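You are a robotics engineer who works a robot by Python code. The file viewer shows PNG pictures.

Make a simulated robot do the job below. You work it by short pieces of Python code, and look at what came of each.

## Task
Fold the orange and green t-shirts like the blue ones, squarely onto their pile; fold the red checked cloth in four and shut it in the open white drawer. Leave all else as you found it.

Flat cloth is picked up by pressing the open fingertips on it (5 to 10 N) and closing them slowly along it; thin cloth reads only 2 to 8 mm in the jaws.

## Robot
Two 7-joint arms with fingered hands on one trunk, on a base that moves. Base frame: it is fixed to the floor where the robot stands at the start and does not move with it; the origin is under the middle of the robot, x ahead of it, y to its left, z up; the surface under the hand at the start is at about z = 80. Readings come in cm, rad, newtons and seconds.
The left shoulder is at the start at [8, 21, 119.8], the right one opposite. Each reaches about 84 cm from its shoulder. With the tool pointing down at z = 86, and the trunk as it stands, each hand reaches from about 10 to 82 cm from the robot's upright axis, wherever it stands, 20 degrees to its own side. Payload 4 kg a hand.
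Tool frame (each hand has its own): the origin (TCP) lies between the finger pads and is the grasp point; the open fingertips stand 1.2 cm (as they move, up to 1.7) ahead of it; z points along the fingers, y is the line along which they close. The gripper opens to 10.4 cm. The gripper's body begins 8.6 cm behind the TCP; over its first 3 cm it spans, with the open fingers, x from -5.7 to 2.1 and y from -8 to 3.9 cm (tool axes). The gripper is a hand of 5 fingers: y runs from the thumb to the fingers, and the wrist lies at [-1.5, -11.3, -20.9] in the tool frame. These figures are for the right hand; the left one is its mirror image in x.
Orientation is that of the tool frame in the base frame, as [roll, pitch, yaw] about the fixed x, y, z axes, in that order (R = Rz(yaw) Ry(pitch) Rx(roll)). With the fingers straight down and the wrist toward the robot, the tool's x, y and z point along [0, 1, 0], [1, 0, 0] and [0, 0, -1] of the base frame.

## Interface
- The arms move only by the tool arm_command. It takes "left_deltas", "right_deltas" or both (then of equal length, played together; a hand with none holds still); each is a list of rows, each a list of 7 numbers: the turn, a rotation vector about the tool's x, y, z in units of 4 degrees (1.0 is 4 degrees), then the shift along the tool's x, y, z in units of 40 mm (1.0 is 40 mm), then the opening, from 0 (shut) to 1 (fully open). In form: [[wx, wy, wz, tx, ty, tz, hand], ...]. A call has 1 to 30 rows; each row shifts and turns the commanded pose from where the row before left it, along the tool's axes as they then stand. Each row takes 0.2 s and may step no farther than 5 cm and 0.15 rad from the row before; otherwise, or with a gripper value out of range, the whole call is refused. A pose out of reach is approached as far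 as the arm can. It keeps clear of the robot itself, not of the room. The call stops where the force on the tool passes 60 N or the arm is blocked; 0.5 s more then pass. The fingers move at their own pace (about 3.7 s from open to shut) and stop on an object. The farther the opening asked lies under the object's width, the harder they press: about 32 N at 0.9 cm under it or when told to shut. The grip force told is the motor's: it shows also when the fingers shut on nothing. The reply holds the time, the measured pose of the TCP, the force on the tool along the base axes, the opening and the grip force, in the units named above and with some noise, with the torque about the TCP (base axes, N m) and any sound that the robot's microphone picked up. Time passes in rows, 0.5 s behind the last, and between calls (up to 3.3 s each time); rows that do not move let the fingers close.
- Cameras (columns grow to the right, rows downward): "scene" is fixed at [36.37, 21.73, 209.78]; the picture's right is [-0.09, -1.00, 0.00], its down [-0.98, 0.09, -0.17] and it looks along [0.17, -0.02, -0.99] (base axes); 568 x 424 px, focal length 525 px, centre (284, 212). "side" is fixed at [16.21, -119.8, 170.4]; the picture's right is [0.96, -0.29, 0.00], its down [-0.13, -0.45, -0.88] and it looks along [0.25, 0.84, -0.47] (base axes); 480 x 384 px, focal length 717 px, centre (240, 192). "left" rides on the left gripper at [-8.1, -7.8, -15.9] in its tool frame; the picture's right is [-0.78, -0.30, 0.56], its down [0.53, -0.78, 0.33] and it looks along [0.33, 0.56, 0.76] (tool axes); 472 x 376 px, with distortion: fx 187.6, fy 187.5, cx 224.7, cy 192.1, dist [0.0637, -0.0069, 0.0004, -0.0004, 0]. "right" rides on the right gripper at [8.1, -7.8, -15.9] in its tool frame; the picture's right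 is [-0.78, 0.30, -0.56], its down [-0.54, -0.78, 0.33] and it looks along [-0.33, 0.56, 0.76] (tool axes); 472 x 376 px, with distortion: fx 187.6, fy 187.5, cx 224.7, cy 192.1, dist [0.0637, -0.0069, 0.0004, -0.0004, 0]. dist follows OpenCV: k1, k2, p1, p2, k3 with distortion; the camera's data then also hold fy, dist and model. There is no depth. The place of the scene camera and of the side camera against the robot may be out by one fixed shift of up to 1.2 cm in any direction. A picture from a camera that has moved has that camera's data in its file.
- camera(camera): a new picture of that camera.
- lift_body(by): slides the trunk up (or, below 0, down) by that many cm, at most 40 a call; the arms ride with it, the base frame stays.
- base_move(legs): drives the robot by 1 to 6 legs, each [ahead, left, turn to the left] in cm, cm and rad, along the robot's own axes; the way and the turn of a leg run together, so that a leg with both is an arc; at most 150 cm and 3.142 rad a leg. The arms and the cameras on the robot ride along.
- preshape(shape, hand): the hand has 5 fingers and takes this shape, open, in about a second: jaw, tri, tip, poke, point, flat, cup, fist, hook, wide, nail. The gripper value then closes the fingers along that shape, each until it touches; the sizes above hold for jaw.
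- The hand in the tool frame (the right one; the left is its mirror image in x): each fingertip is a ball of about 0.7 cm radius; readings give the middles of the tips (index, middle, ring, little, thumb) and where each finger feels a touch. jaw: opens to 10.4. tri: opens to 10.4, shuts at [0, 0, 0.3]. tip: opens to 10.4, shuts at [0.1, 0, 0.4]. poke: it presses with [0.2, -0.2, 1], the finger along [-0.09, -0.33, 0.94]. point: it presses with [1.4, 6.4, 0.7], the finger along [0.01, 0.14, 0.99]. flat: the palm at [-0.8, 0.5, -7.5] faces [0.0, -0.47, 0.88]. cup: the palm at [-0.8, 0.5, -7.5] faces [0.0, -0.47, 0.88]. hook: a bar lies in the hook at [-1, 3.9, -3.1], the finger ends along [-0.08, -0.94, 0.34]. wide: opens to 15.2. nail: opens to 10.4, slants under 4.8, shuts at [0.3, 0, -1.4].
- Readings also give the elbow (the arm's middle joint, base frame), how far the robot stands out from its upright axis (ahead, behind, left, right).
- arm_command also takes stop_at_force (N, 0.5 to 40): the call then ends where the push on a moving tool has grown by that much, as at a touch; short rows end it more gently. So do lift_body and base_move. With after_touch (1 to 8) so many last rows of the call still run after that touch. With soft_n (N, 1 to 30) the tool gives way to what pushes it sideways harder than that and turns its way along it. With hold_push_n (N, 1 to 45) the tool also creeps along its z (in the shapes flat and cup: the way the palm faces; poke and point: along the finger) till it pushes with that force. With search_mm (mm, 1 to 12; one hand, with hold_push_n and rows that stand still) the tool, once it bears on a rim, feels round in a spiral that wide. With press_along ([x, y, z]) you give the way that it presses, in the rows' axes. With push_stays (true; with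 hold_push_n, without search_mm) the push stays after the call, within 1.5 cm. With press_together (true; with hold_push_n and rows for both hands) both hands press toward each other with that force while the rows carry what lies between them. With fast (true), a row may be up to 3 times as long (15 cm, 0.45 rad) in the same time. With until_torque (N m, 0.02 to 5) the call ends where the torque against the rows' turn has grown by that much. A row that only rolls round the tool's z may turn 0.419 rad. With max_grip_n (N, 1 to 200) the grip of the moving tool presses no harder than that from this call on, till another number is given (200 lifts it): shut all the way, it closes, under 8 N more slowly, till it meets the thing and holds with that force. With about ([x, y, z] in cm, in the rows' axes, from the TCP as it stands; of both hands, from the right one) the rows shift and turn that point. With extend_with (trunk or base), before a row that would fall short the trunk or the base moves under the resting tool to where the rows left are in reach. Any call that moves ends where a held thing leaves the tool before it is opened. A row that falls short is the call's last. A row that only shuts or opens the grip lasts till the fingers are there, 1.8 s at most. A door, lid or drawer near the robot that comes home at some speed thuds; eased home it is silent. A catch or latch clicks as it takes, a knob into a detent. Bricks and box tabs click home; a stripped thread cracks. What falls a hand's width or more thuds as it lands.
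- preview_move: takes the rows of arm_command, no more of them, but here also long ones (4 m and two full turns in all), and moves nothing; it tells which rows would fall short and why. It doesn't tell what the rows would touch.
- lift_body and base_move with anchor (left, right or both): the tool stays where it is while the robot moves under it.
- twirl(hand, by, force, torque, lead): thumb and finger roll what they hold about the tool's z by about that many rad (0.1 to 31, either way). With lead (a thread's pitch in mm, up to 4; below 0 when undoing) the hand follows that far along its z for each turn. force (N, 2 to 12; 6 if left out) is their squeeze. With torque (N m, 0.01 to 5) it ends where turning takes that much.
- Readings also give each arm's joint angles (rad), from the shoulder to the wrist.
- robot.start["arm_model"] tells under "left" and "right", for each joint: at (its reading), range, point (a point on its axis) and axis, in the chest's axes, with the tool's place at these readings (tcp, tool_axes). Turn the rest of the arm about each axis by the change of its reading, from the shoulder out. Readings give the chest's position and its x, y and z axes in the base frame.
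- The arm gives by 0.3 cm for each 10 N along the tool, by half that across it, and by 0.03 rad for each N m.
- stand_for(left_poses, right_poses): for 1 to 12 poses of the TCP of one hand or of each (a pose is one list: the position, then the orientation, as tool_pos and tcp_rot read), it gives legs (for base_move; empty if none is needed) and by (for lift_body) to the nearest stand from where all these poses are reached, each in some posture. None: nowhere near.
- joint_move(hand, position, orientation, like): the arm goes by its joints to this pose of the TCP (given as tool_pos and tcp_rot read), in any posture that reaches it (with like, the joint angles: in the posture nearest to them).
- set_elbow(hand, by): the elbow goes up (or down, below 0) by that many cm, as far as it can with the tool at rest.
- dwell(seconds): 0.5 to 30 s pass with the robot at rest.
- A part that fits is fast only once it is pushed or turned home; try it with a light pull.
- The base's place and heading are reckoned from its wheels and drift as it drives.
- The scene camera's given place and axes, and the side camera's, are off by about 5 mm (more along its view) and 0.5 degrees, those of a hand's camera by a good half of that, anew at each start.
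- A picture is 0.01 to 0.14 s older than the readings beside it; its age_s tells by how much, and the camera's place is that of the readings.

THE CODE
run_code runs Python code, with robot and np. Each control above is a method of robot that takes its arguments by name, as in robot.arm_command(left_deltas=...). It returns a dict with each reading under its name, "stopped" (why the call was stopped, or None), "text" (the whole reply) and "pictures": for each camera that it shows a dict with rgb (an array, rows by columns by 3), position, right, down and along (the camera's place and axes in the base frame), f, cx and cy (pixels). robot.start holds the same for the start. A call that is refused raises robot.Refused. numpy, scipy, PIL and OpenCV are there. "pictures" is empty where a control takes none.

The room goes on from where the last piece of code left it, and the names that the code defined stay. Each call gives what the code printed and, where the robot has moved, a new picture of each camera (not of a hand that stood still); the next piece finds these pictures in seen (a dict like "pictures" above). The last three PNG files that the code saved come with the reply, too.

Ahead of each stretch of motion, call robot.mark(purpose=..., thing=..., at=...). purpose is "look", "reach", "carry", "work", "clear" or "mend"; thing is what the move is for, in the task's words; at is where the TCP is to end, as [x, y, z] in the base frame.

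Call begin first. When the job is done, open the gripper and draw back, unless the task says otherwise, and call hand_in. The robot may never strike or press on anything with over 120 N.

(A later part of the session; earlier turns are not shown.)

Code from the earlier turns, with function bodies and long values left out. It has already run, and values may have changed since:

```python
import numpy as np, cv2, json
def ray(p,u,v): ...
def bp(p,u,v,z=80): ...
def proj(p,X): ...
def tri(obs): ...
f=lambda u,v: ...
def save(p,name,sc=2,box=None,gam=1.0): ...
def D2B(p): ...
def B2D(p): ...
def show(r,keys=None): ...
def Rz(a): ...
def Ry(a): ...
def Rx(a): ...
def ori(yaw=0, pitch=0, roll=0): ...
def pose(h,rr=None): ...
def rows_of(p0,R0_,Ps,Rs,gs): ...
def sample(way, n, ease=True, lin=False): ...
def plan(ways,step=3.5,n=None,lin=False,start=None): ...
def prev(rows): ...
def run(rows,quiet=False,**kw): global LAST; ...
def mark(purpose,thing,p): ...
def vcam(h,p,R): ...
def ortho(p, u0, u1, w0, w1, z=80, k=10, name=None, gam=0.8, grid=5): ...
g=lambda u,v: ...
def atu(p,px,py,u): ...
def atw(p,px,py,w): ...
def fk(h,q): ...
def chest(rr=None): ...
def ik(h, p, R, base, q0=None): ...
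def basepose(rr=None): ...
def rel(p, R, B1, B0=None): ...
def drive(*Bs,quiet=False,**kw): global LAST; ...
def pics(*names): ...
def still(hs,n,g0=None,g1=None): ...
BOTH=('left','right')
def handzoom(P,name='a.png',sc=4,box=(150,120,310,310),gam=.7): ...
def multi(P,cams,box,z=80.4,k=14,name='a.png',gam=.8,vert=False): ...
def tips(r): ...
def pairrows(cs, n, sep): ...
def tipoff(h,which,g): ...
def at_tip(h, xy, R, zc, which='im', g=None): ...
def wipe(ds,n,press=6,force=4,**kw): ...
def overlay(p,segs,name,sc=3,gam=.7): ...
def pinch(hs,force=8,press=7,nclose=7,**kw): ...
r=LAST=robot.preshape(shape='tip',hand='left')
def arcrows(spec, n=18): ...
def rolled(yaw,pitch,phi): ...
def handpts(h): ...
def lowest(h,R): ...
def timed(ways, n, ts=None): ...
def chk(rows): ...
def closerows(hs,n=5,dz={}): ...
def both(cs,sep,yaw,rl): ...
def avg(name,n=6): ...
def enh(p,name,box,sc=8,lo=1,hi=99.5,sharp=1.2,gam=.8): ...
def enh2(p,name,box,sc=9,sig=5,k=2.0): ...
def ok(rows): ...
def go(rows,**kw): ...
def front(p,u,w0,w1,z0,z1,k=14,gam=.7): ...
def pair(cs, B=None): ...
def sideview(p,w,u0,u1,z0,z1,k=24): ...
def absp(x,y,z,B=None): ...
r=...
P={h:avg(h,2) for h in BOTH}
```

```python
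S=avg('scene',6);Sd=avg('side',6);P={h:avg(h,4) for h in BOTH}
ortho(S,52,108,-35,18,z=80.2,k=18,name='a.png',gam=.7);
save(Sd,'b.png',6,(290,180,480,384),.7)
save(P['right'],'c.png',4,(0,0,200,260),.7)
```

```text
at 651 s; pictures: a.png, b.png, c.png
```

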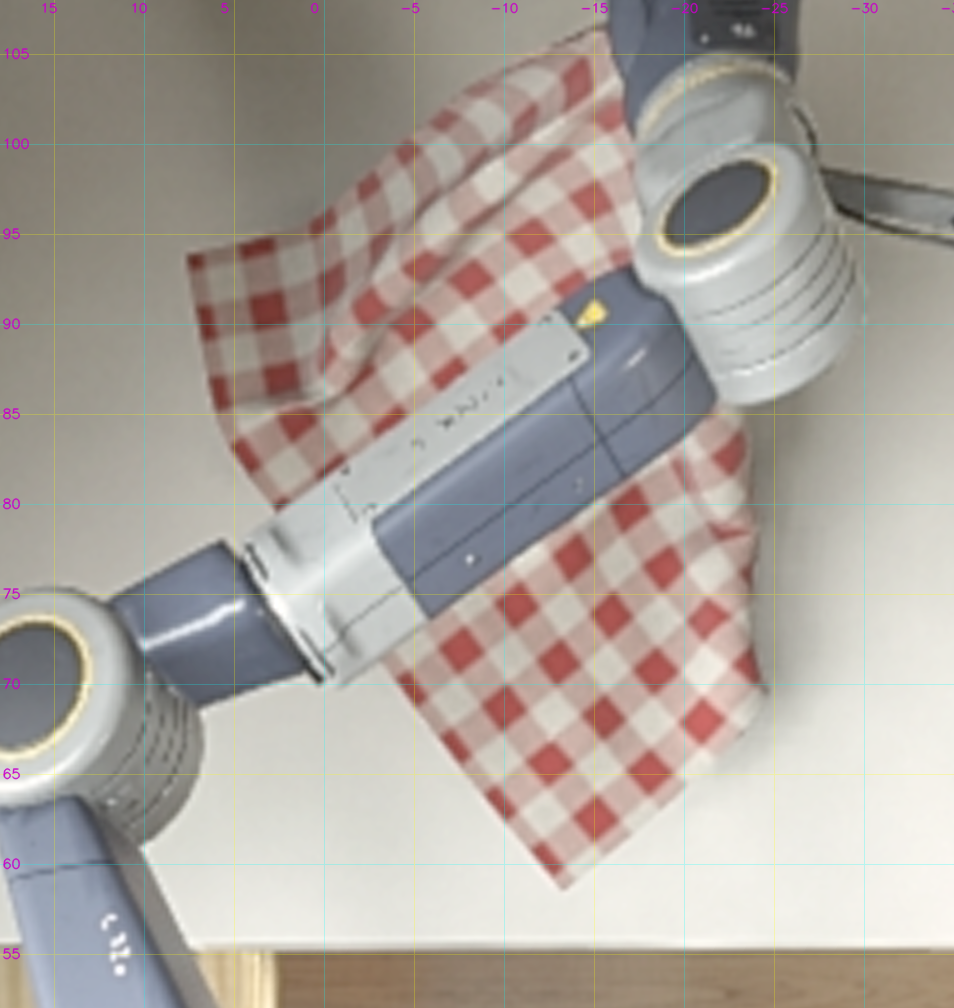

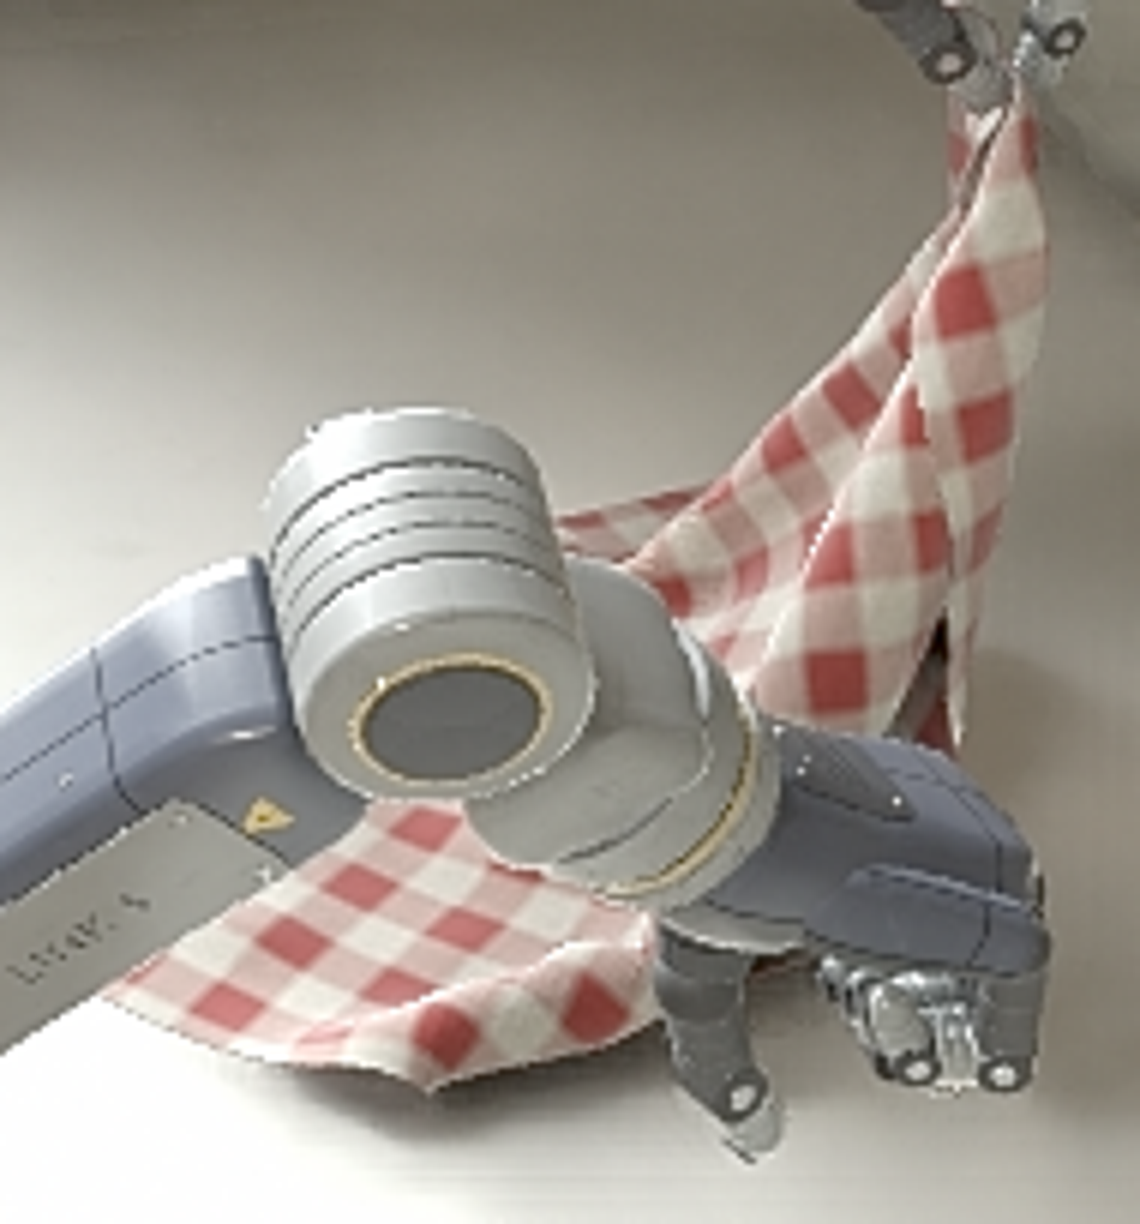

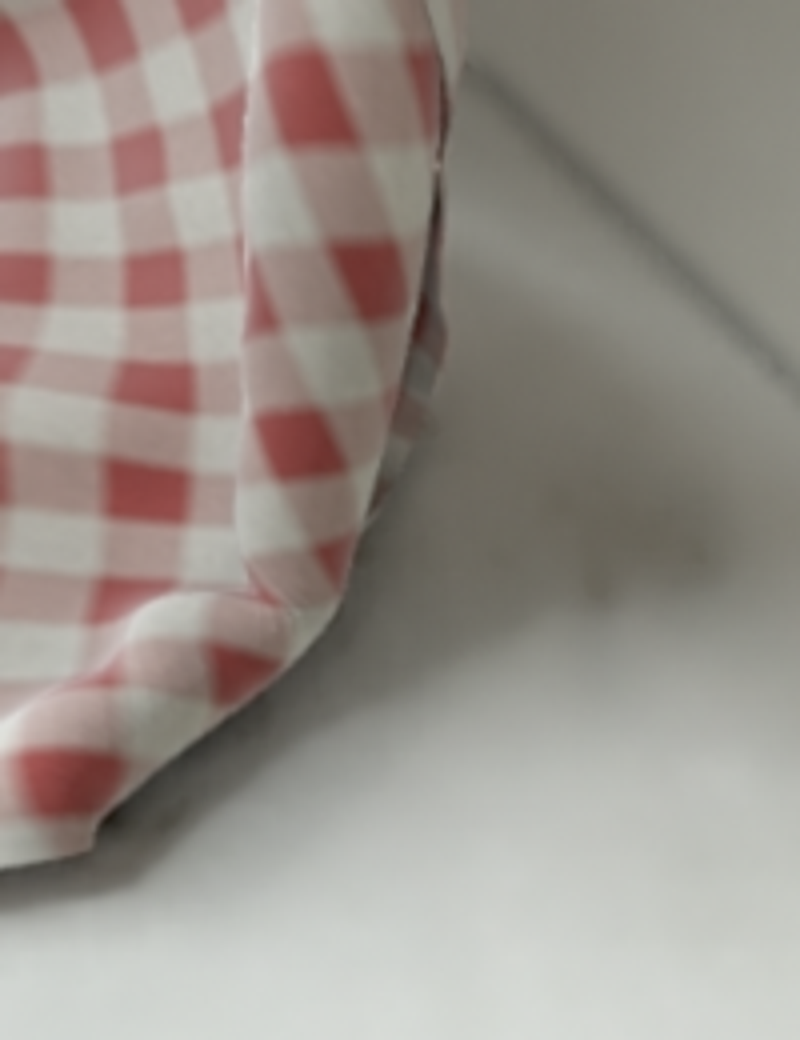

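```python
mark('mend','red checked cloth',(97,-22,86))
rows=timed({'left':[((95,-17,97),ori(-12,20,0)),((97,-22,86.5),ori(-18,20,0))],'right':[((68,-34,92),ori(-3,6,0),.34),((63,-25,89),ori(-12,4,0),.32)]},12)
rows['left']+=[[0,0,0,0,0,0,g] for g in(.1,.2,.28)];rows['right']+=[[0,0,0,0,0,0,.32]]*3
r=go(rows,quiet=True);print(r['stopped'])
mark('mend','red checked cloth',(90.5,4.5,84))
rows=timed({'left':[((95,-15,91),ori(-30,14,0),.32),((91,0,89),ori(-58,6,0),.32),((90.3,5,85),ori(-68,2,0),.32)],
            'right':[((62,-21,88),ori(-15,3,0),.32),((61.3,-17,86.5),ori(-18,2,0),.32),((61,-14.3,85),ori(-20,1,0),.32)]},14)
r=go(rows)
S=avg('scene',4);P={h:avg(h,4) for h in BOTH};P['scene']=S
multi(P,['scene','left','right'],(52,104,-32,14),z=80.2,k=13,name='a.png',gam=.7)
handzoom(P,'b.png',sc=4,gam=.6)
```

```text
None
stopped None t 658.8 base [22.69, -11.03, -0.097] chest [22.79, -11.31, 119.77] out [73.0, 27.0, 37.0, 30.0]
left D [90.32  5.03 84.94] rot [3.103, 0.002, 0.288] F [-0.1, 0.1, 0.0] w 3.26 gf 0.1 elb [ 57.17  20.78 107.  ] q [0.276, 1.173, -0.909, 0.463, 1.468, -1.206, -1.257]
right D [ 60.96 -14.31  84.9 ] rot [3.121, 0.0, 1.122] F [0.1, 0.8, -1.0] w 3.41 gf 0.2 elb [ 32.85 -31.3   89.8 ] q [-0.112, 0.089, -0.728, 1.997, -0.567, -1.756, 1.005]
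at 659 s; pictures: scene, right, left, side, a.png, b.png
```

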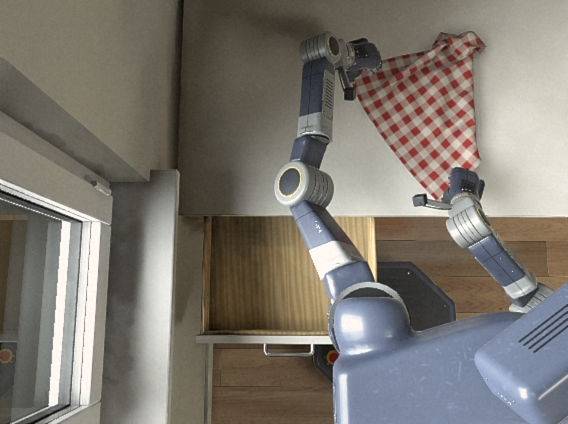

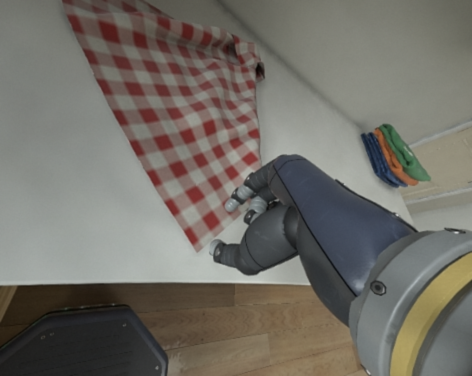

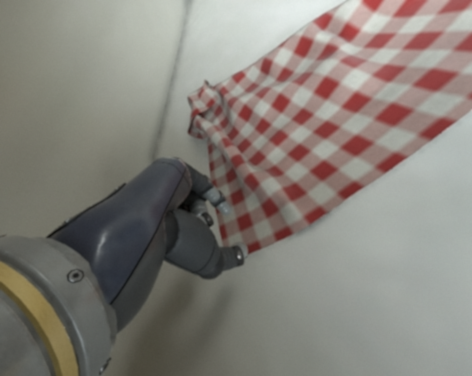

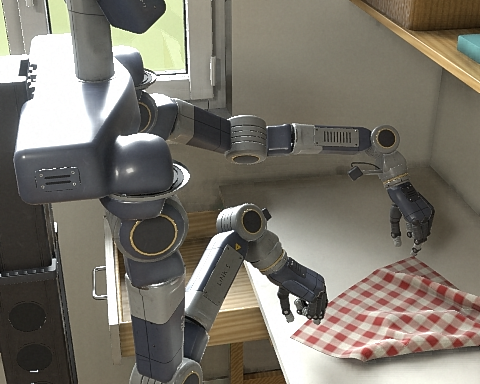

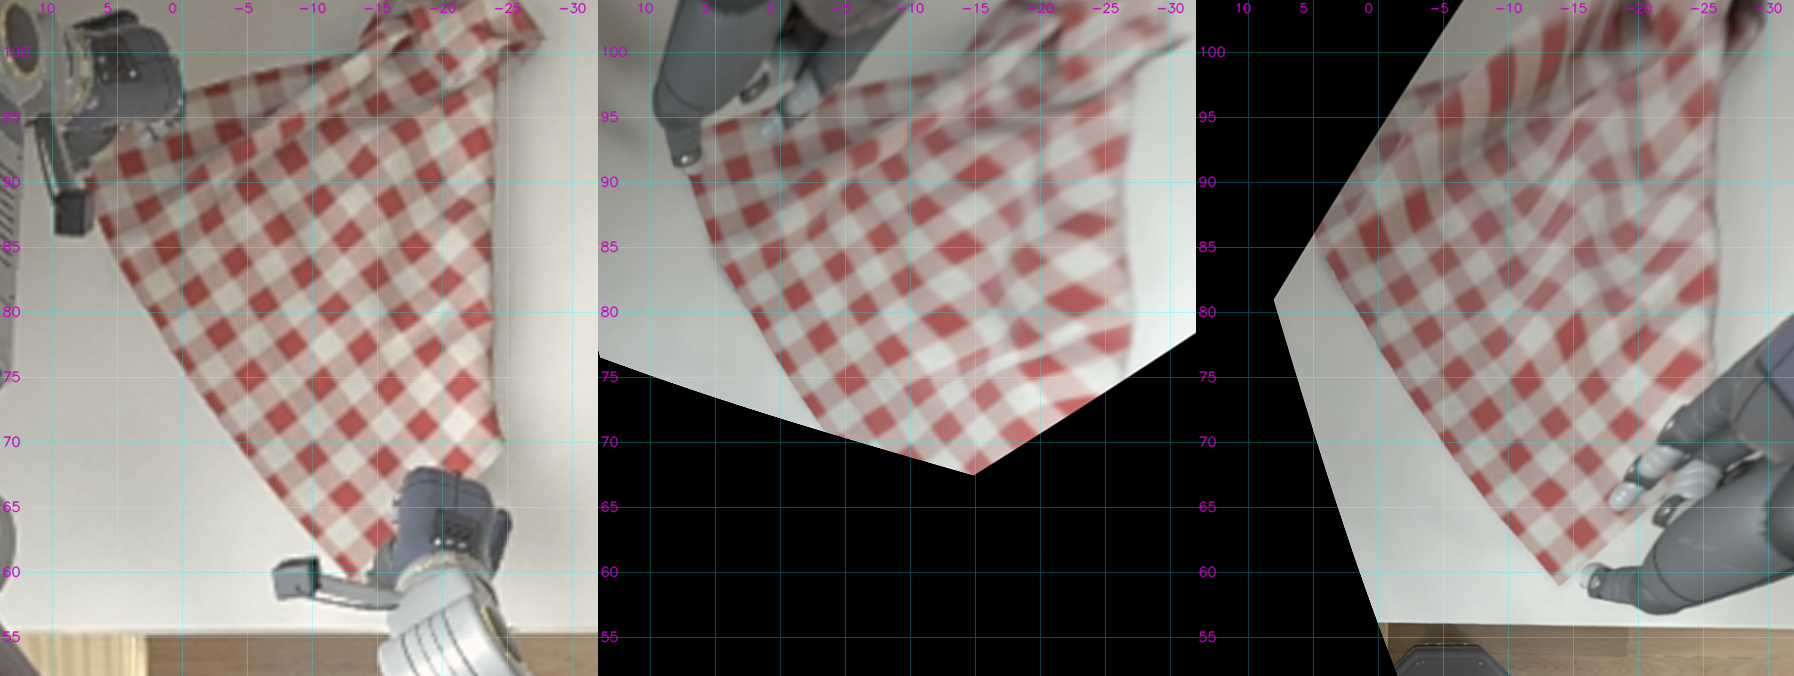

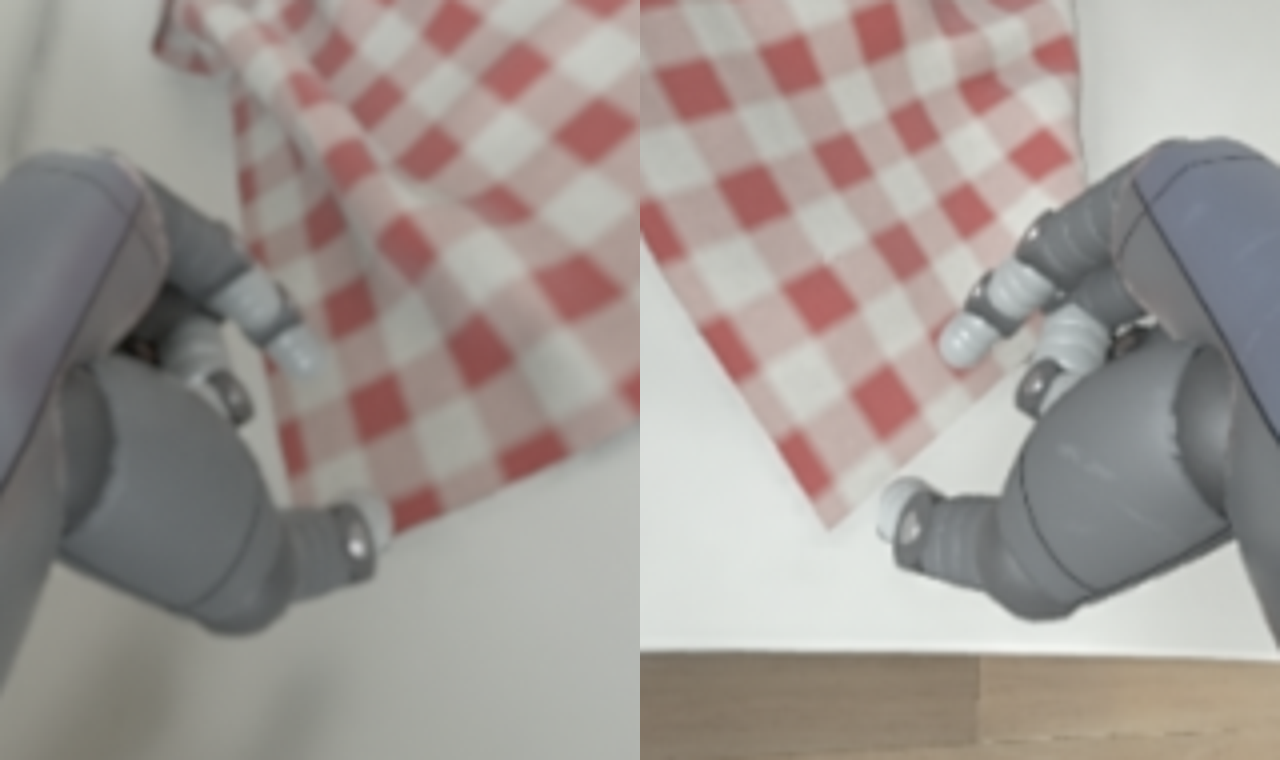

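```python
mark('mend','red checked cloth',(92.3,3.9,81))
go(timed({'left':[((92.2,3.95,83),ori(-70,0,0),.30),((92.2,3.95,81.7),ori(-70,0,0),.30)],'right':[((62.6,-14.55,83),ori(-25,0,0),.30),((62.6,-14.55,81.7),ori(-25,0,0),.30)]},6),quiet=True)
r=pinch(BOTH,force=7,press=5,nclose=8)
P={h:avg(h,3) for h in BOTH}
handzoom(P,'b.png',sc=5,gam=.6)
```

```text
NOT OK left hand would fall short: row 3 (row 3: joint 4 at its end (1 is at the shoulder); short by 0.4 cm and 0.017 rad; the last pose is in reach with the trunk moved by -5.0 cm; with extend_with the robot looks for a place from which the rows are in reach)
left fingertips at the last pose, as now bent (base frame): [[92.7, -7.2, 81.3], [92.9, -4.3, 86.4], [94.4, -3.6, 87.2], [95.4, -3.3, 87.9], [91.5, -2.6, 81.4]]
right fingertips at the last pose, as now bent (base frame): [[63.1, -21.8, 81.3], [6
left 6 max rot 0.02084552650411203 max step 1.3443125170198595
right 6 max rot 0.03441144115703583 max step 1.1393338399130188
Traceback (most recent call last):
  File "code198", line 2, in <module>
    go(timed({'left':[((92.2,3.95,83),ori(-70,0,0),.30),((92.2,3.95,81.7),ori(-70,0,0),.30)],'right':[((62.6,-14.55,83),ori(-25,0,0),.30),((62.6,-14.55,81.7),ori(-25,0,0),.30)]},6),quiet=True)
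    ~~^^^^^^^^^^^^^^^^^^^^^^^^^^^^^^^^^^^^^^^^^^^^^^^^^^^^^^^^^^^^^^^^^^^^^^^^^^^^^^^^^^^^^^^^^^^^^^^^^^^^^^^^^^^^^^^^^^^^^^^^^^^^^^^^^^^^^^^^^^^^^^^^^^^^^^^^^^^^^^^^^^^^^^^^^^^^^^^^^^^^^^^^^^
  File "code117", line 7, in go
    if not ok(rows): raise RuntimeError('preview failed')
                     ^^^^^^^^^^^^^^^^^^^^^^^^^^^^^^^^^^^^
RuntimeError: preview failed
at 659 s; pictures: scene, side
```

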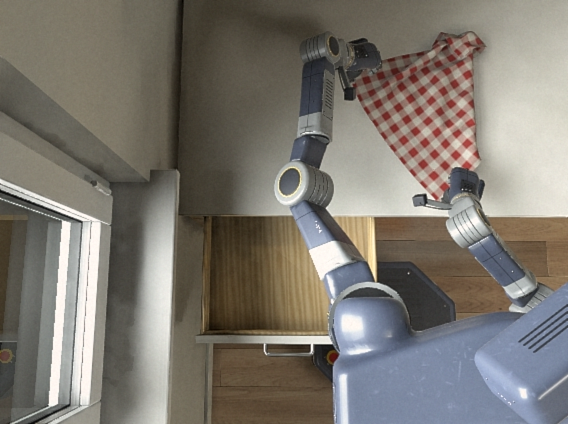

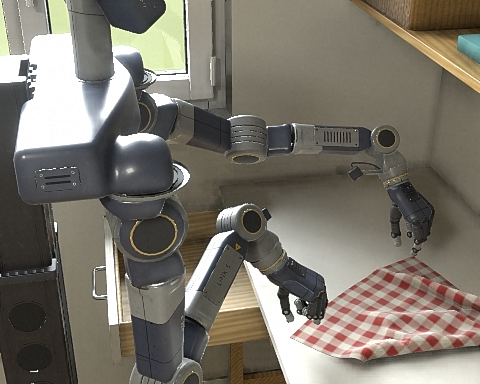

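```python
go(timed({'left':[((91.7,3.85,83),ori(-70,0,12),.30),((92.0,3.9,81.7),ori(-70,0,12),.30)],'right':[((62.6,-14.55,83),ori(-25,0,0),.30),((62.6,-14.55,81.7),ori(-25,0,0),.30)]},6),quiet=True)
r=pinch(BOTH,force=7,press=5,nclose=8)
P={h:avg(h,3) for h in BOTH}
handzoom(P,'b.png',sc=5,gam=.6)
```

```text
stopped None t 664.4 base [22.69, -11.04, -0.095] chest [22.61, -11.32, 119.83] out [74.0, 27.0, 36.0, 29.0]
left D [92.26  3.78 81.1 ] rot [3.134, -0.213, 0.255] F [-1.5, -1.2, 7.4] w 1.06 gf 10.5 elb [ 56.32  20.19 105.1 ] q [0.258, 1.094, -0.983, 0.522, 1.408, -0.974, -1.335]
right D [ 62.59 -14.57  81.06] rot [-3.142, 0.0, 1.042] F [-0.5, 2.2, 5.4] w 1.16 gf 9.6 elb [ 32.75 -31.31  89.8 ] q [-0.098, 0.091, -0.696, 1.854, -0.548, -1.665, 1.108]
['left_fingertips: [[-0.22, 0.72, 0.18], [0.77, -0.33, -5.77], [2.44, -0.45, -6.49], [3.66, -0.57, -7.04], [-0.19, -0.69, 0.03]]', 'left_touch: [[-0.45, 0.77, 1.07], -, -, -, [-0.37, -1.02, 1.11]]', 'right_fingertips: [[0.07, 0.82, 0.21], [-0.85, -0.31, -5.84], [-2.51, -0.57, -6.58], [-3.72, -0.6, -6.97], [0.15, -0.71, 0.14]]']
at 664 s; pictures: scene, right, left, side, b.png
```

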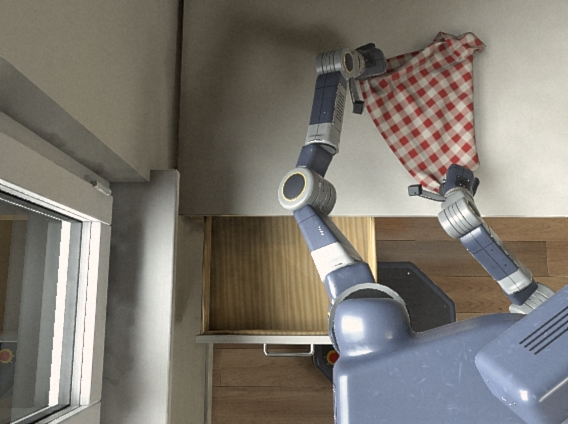

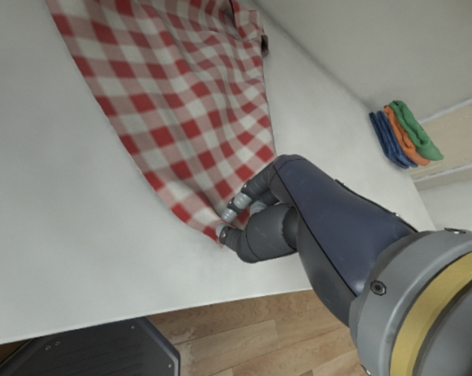

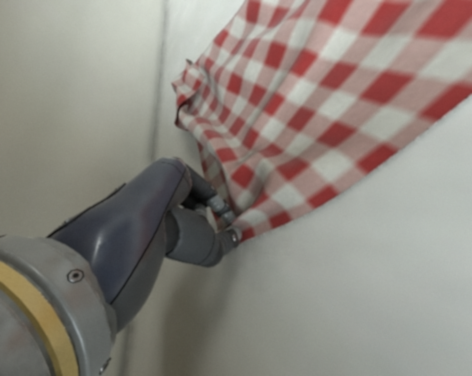

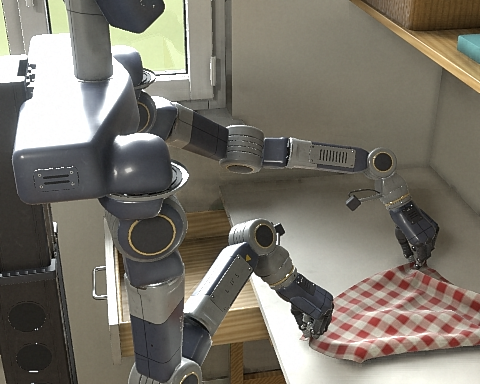

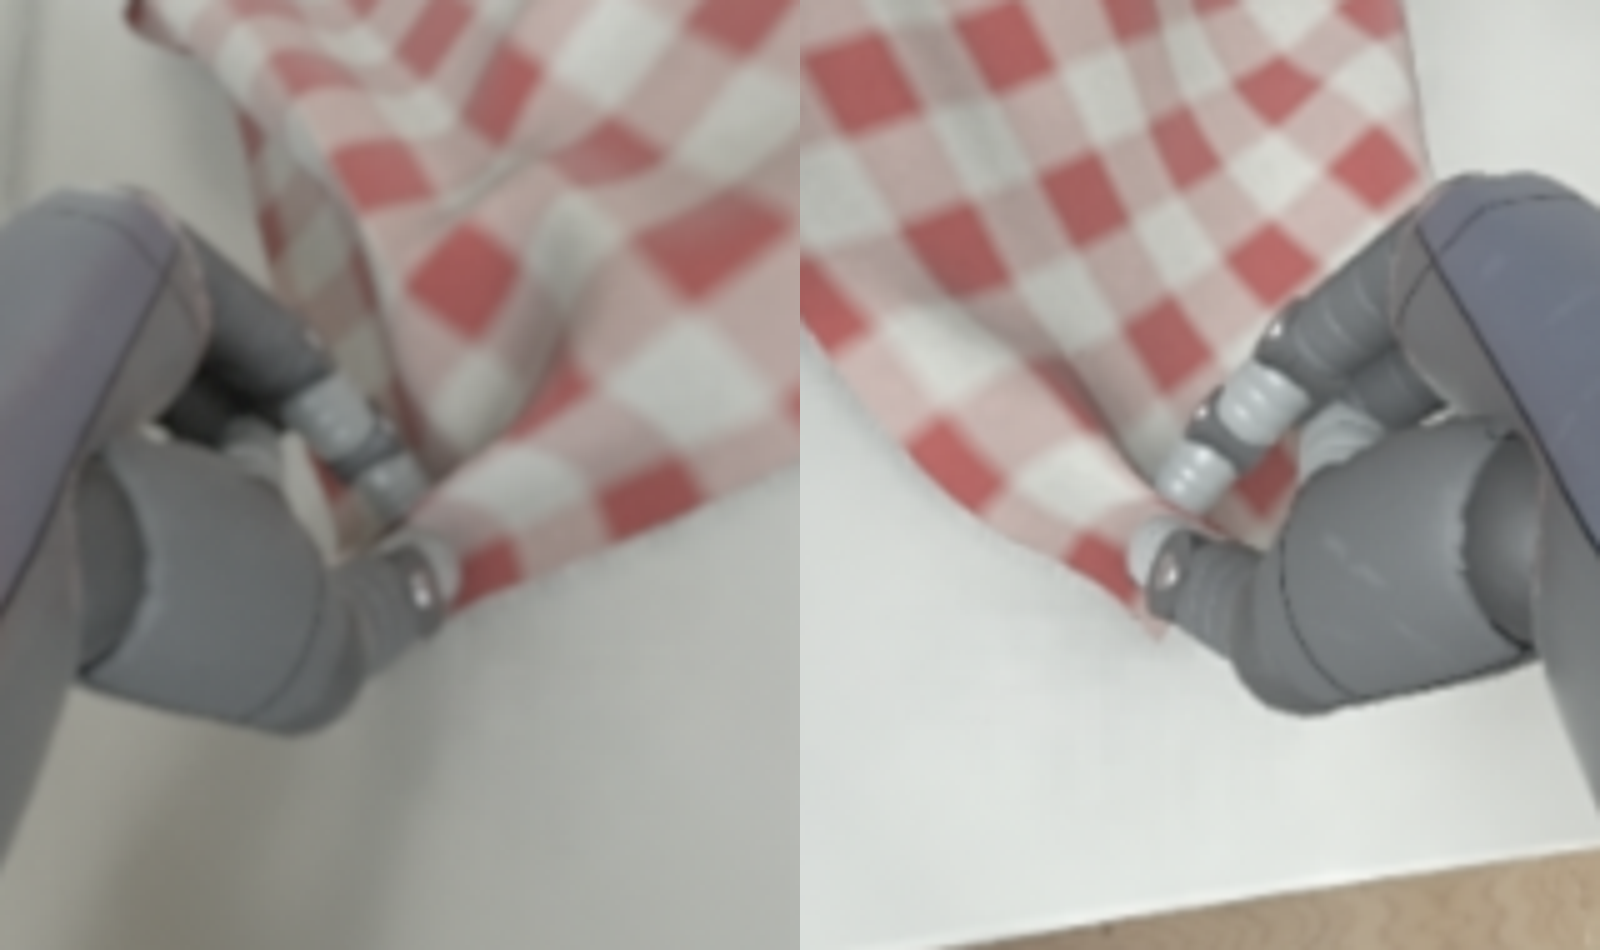

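```python
def pr2(cs,sep=34.3):
    out={'left':[],'right':[]}
    for u,w,f,z,pt,yl,yr,*rl in cs:
        for h,sg,y in(('left',1,yl),('right',-1,yr)):
            d=Rz(f)@np.array([0,sg*sep/2,0]);out[h].append((np.array([u,w,z])+d,ori(y,pt,rl[0] if rl and h=='left' else 0)))
    return out
mark('mend','red checked cloth',(70,-5,122))
W=pr2([(77,-6,-56,85,2,-66,-23,10),(75.5,-10,-43,92,10,-52,-14,6),(74,-15,-27,101,20,-34,-2,2),(71.5,-20,-10,112,32,-16,10),(70,-22,0,122,41,-6,16)])
rows=timed(W,30)
r=go(rows)
r=robot.dwell(seconds=1.0)
P={h:avg(h,2) for h in BOTH}
handzoom(P,'b.png',sc=2,box=(0,0,472,376),gam=.7)
save(pics('side')['side'],'a.png',3,(240,100,480,384))
```

```text
stopped None t 671.6 base [22.69, -11.04, -0.097] chest [22.77, -11.43, 119.76] out [48.0, 27.0, 36.0, 42.0]
left D [ 70.22  -4.9  121.48] rot [2.431, -0.007, 1.369] F [-1.4, -0.7, -2.4] w 0.74 gf 4.9 elb [ 59.23  19.27 110.9 ] q [0.204, 1.312, -0.874, 2.211, 0.18, -1.95, 0.883]
right D [ 70.18 -39.16 121.62] rot [2.431, -0.001, 1.752] F [-1.3, 0.9, -1.7] w 1.11 gf 10.7 elb [ 50.01 -43.61 100.3 ] q [0.639, 0.932, 0.127, 2.11, 0.951, -1.81, -0.147]
at 673 s; pictures: scene, right, left, side, b.png, a.png
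```

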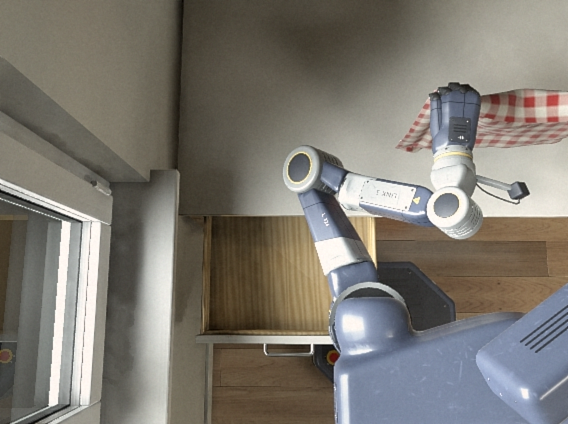

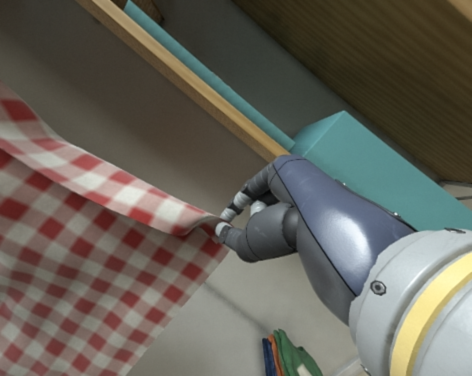

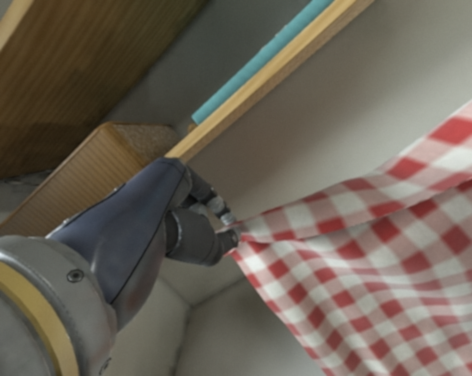

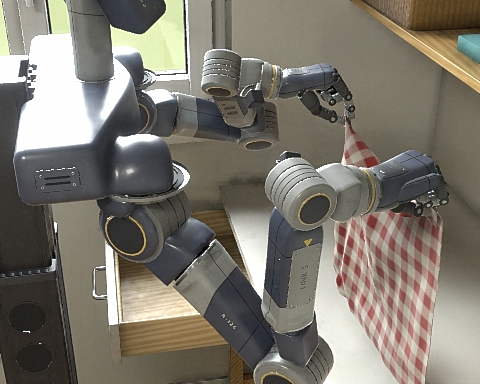

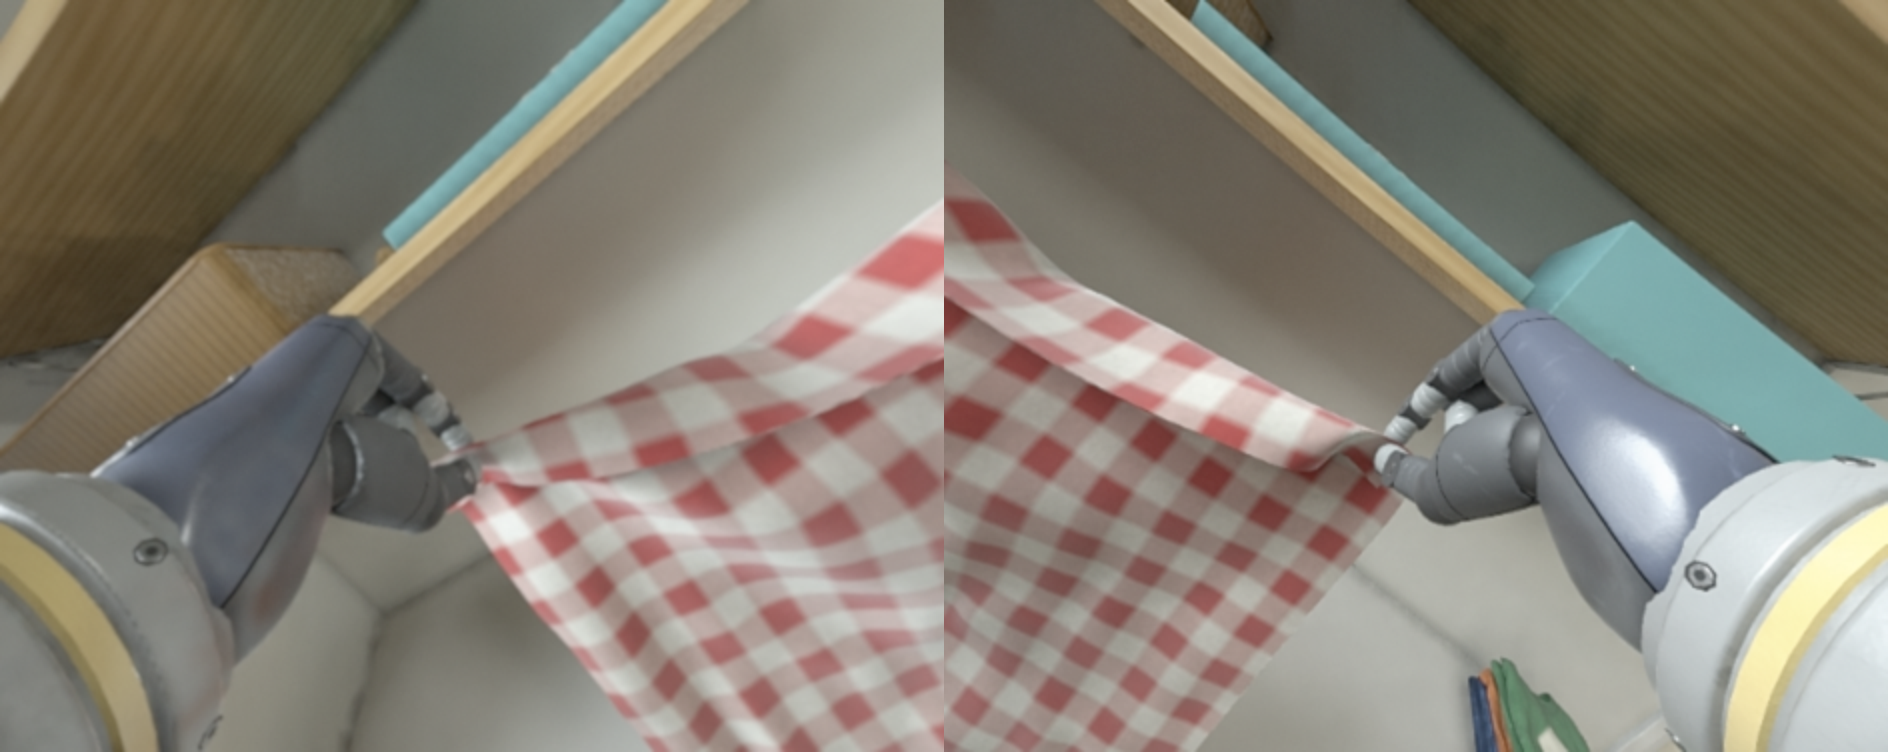

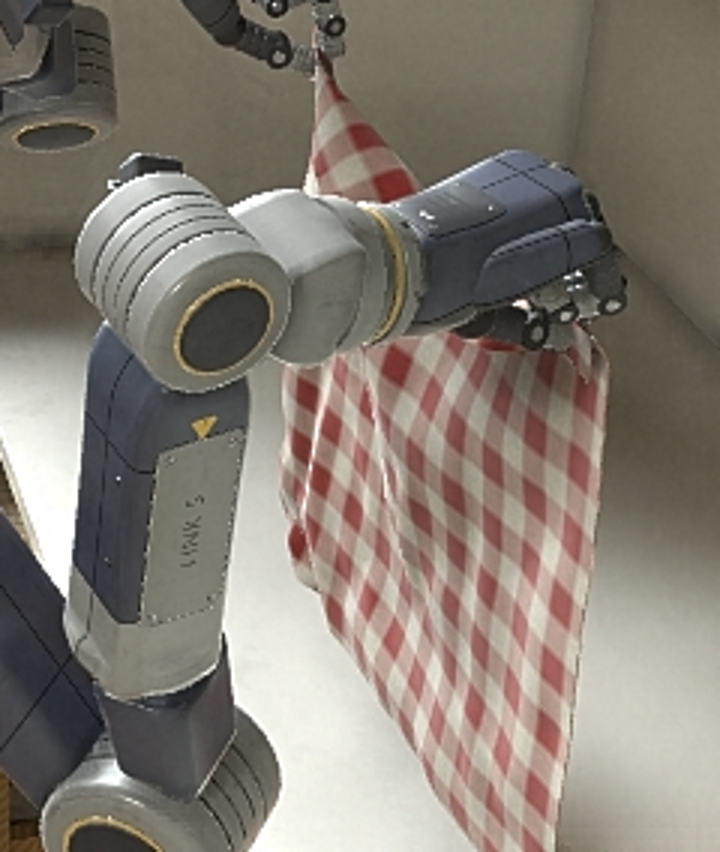

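```python
mark('work','red checked cloth',(95,-5,98))
W=pr2([(73,-22,0,117,37,-6,15),(79,-22,0,109.5,30,-6,14),(87,-22,0,102.5,24,-6,13),(95,-22,0,98,20,-6,12)])
r=go(timed(W,20))
S=avg('scene',3);P={h:avg(h,2) for h in BOTH};P['scene']=S
handzoom(P,'b.png',sc=2,box=(0,0,472,376),gam=.7)
ortho(S,55,110,-50,8,z=80.2,k=16,name='a.png',gam=.7);
```

```text
stopped None t 677.4 base [22.69, -11.03, -0.097] chest [22.89, -11.44, 119.84] out [74.0, 27.0, 36.0, 40.0]
left D [94.92 -4.9  97.92] rot [2.793, 0.005, 1.37] F [-1.3, -0.5, -0.5] w 0.51 gf 3.9 elb [ 56.66  18.82 105.  ] q [0.204, 1.087, -1.005, 1.171, 0.274, -1.023, 0.726]
right D [ 95.04 -39.11  98.04] rot [2.791, -0.002, 1.687] F [0.0, 1.1, -1.1] w 1.11 gf 10.5 elb [ 51.99 -38.09  99.4 ] q [0.363, 0.887, -0.119, 1.133, 0.529, -1.101, -0.461]
at 678 s; pictures: scene, right, left, side, b.png, a.png
```

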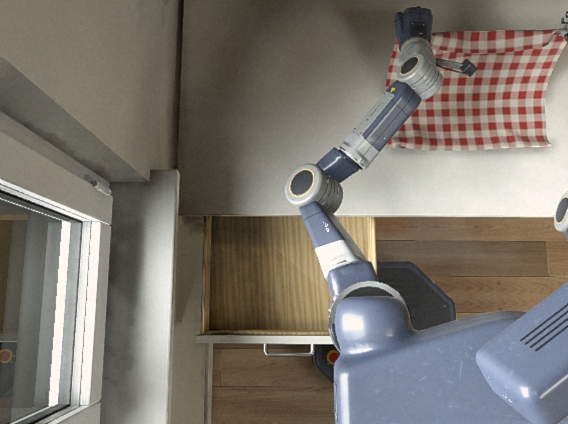

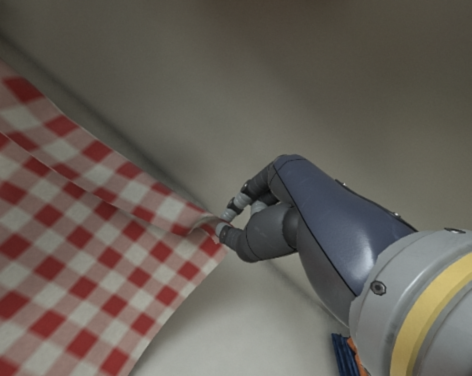

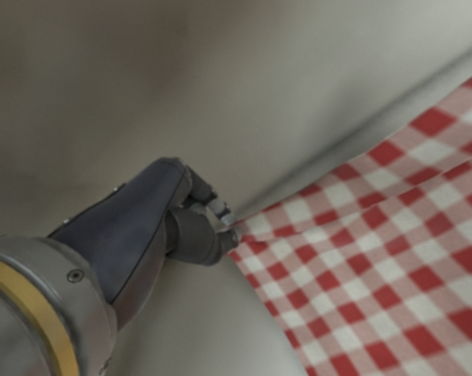

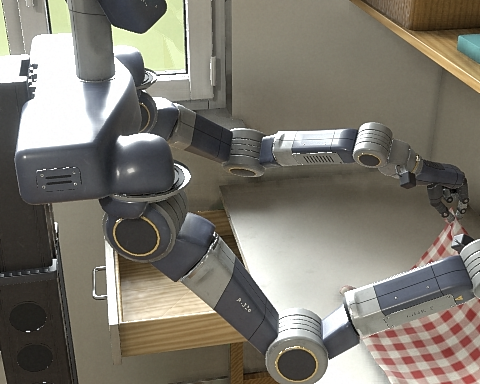

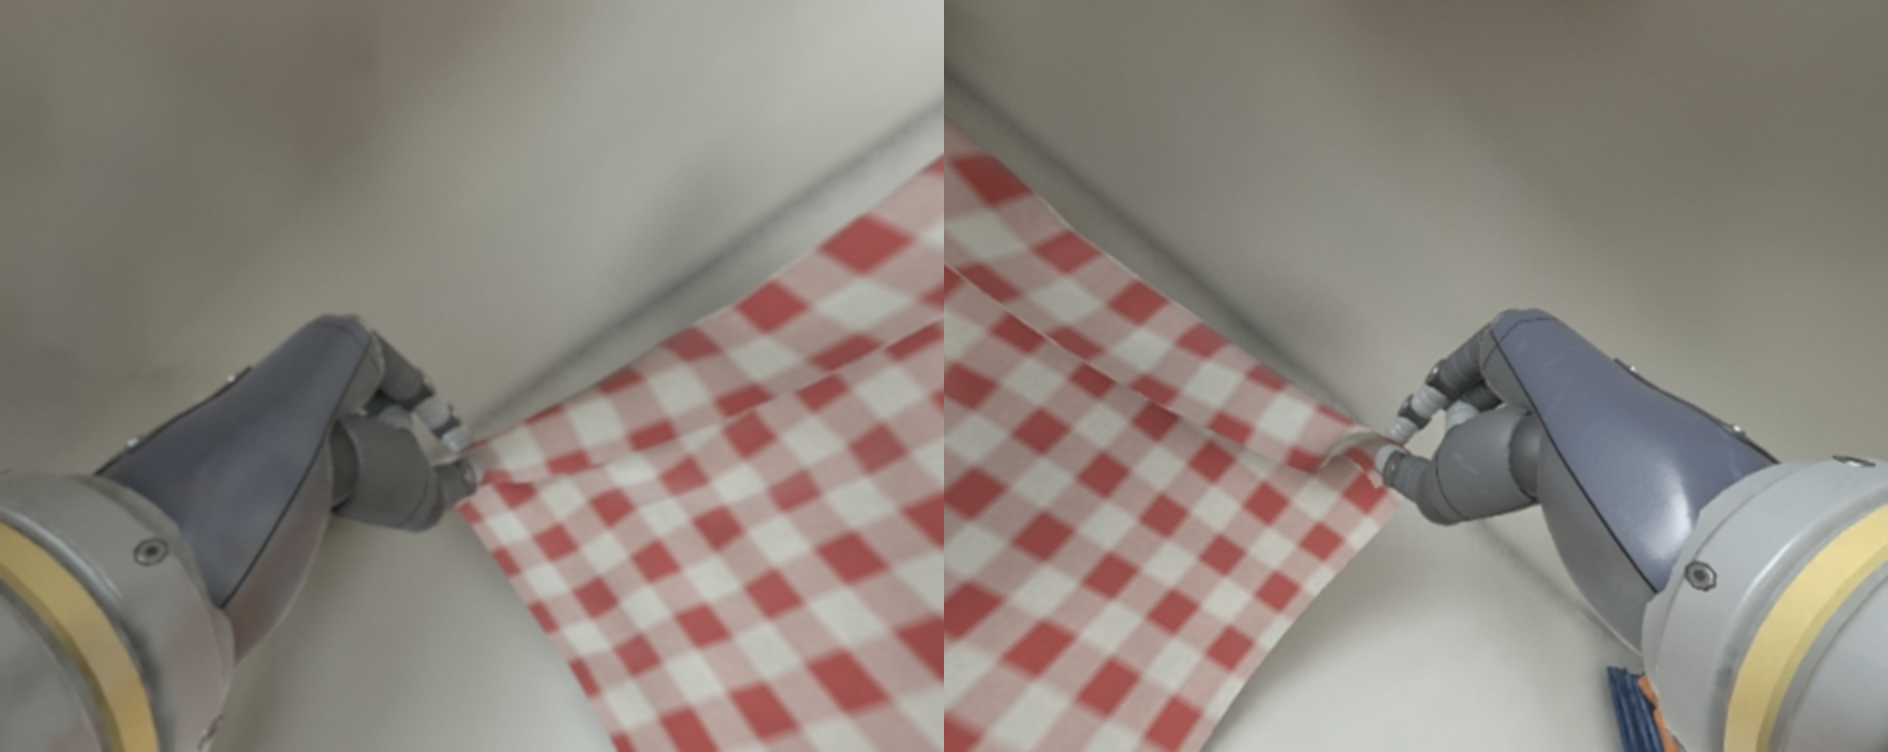

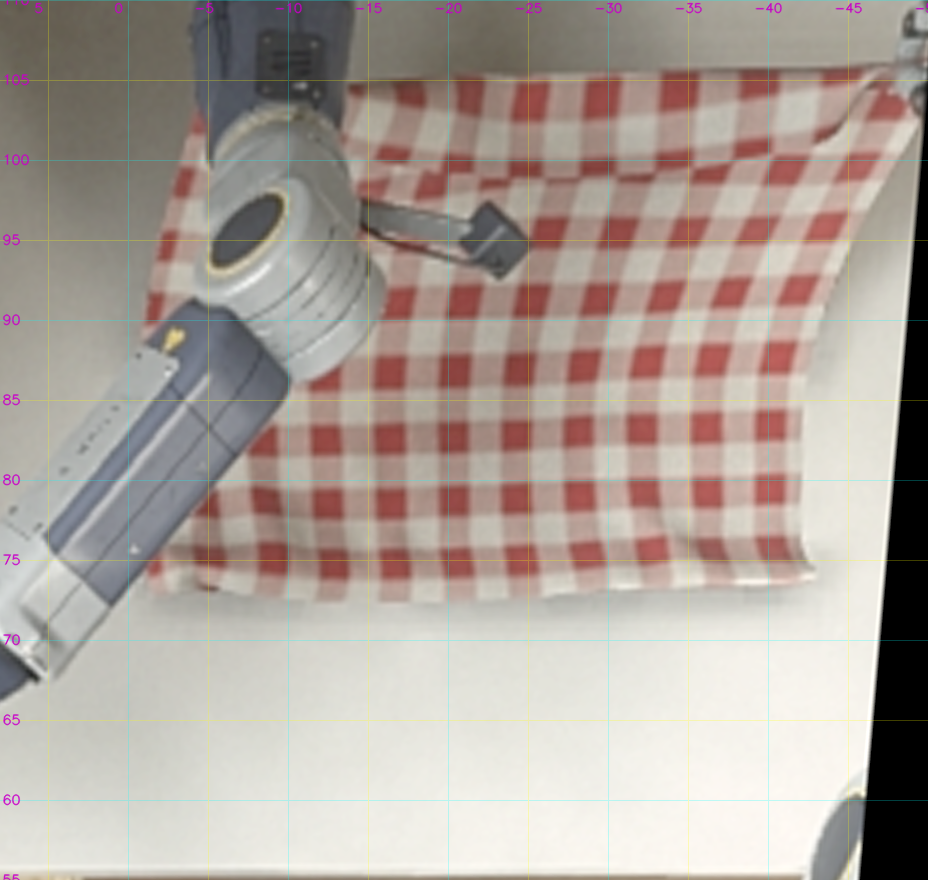

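```python
S=avg('scene',6);save(S,'a.png',7,(380,20,568,165),.7)
Sd=avg('side',4);save(Sd,'b.png',7,(330,200,480,384),.7)
print(LAST['left_grip_width'],robot.camera(camera='side')['left_grip_width'])
```

```text
Traceback (most recent call last):
  File "code202", line 3, in <module>
    print(LAST['left_grip_width'],robot.camera(camera='side')['left_grip_width'])
                                  ~~~~~~~~~~~~~~~~~~~~~~~~~~~^^^^^^^^^^^^^^^^^^^
KeyError: 'left_grip_width'
at 678 s; pictures: a.png, b.png
```

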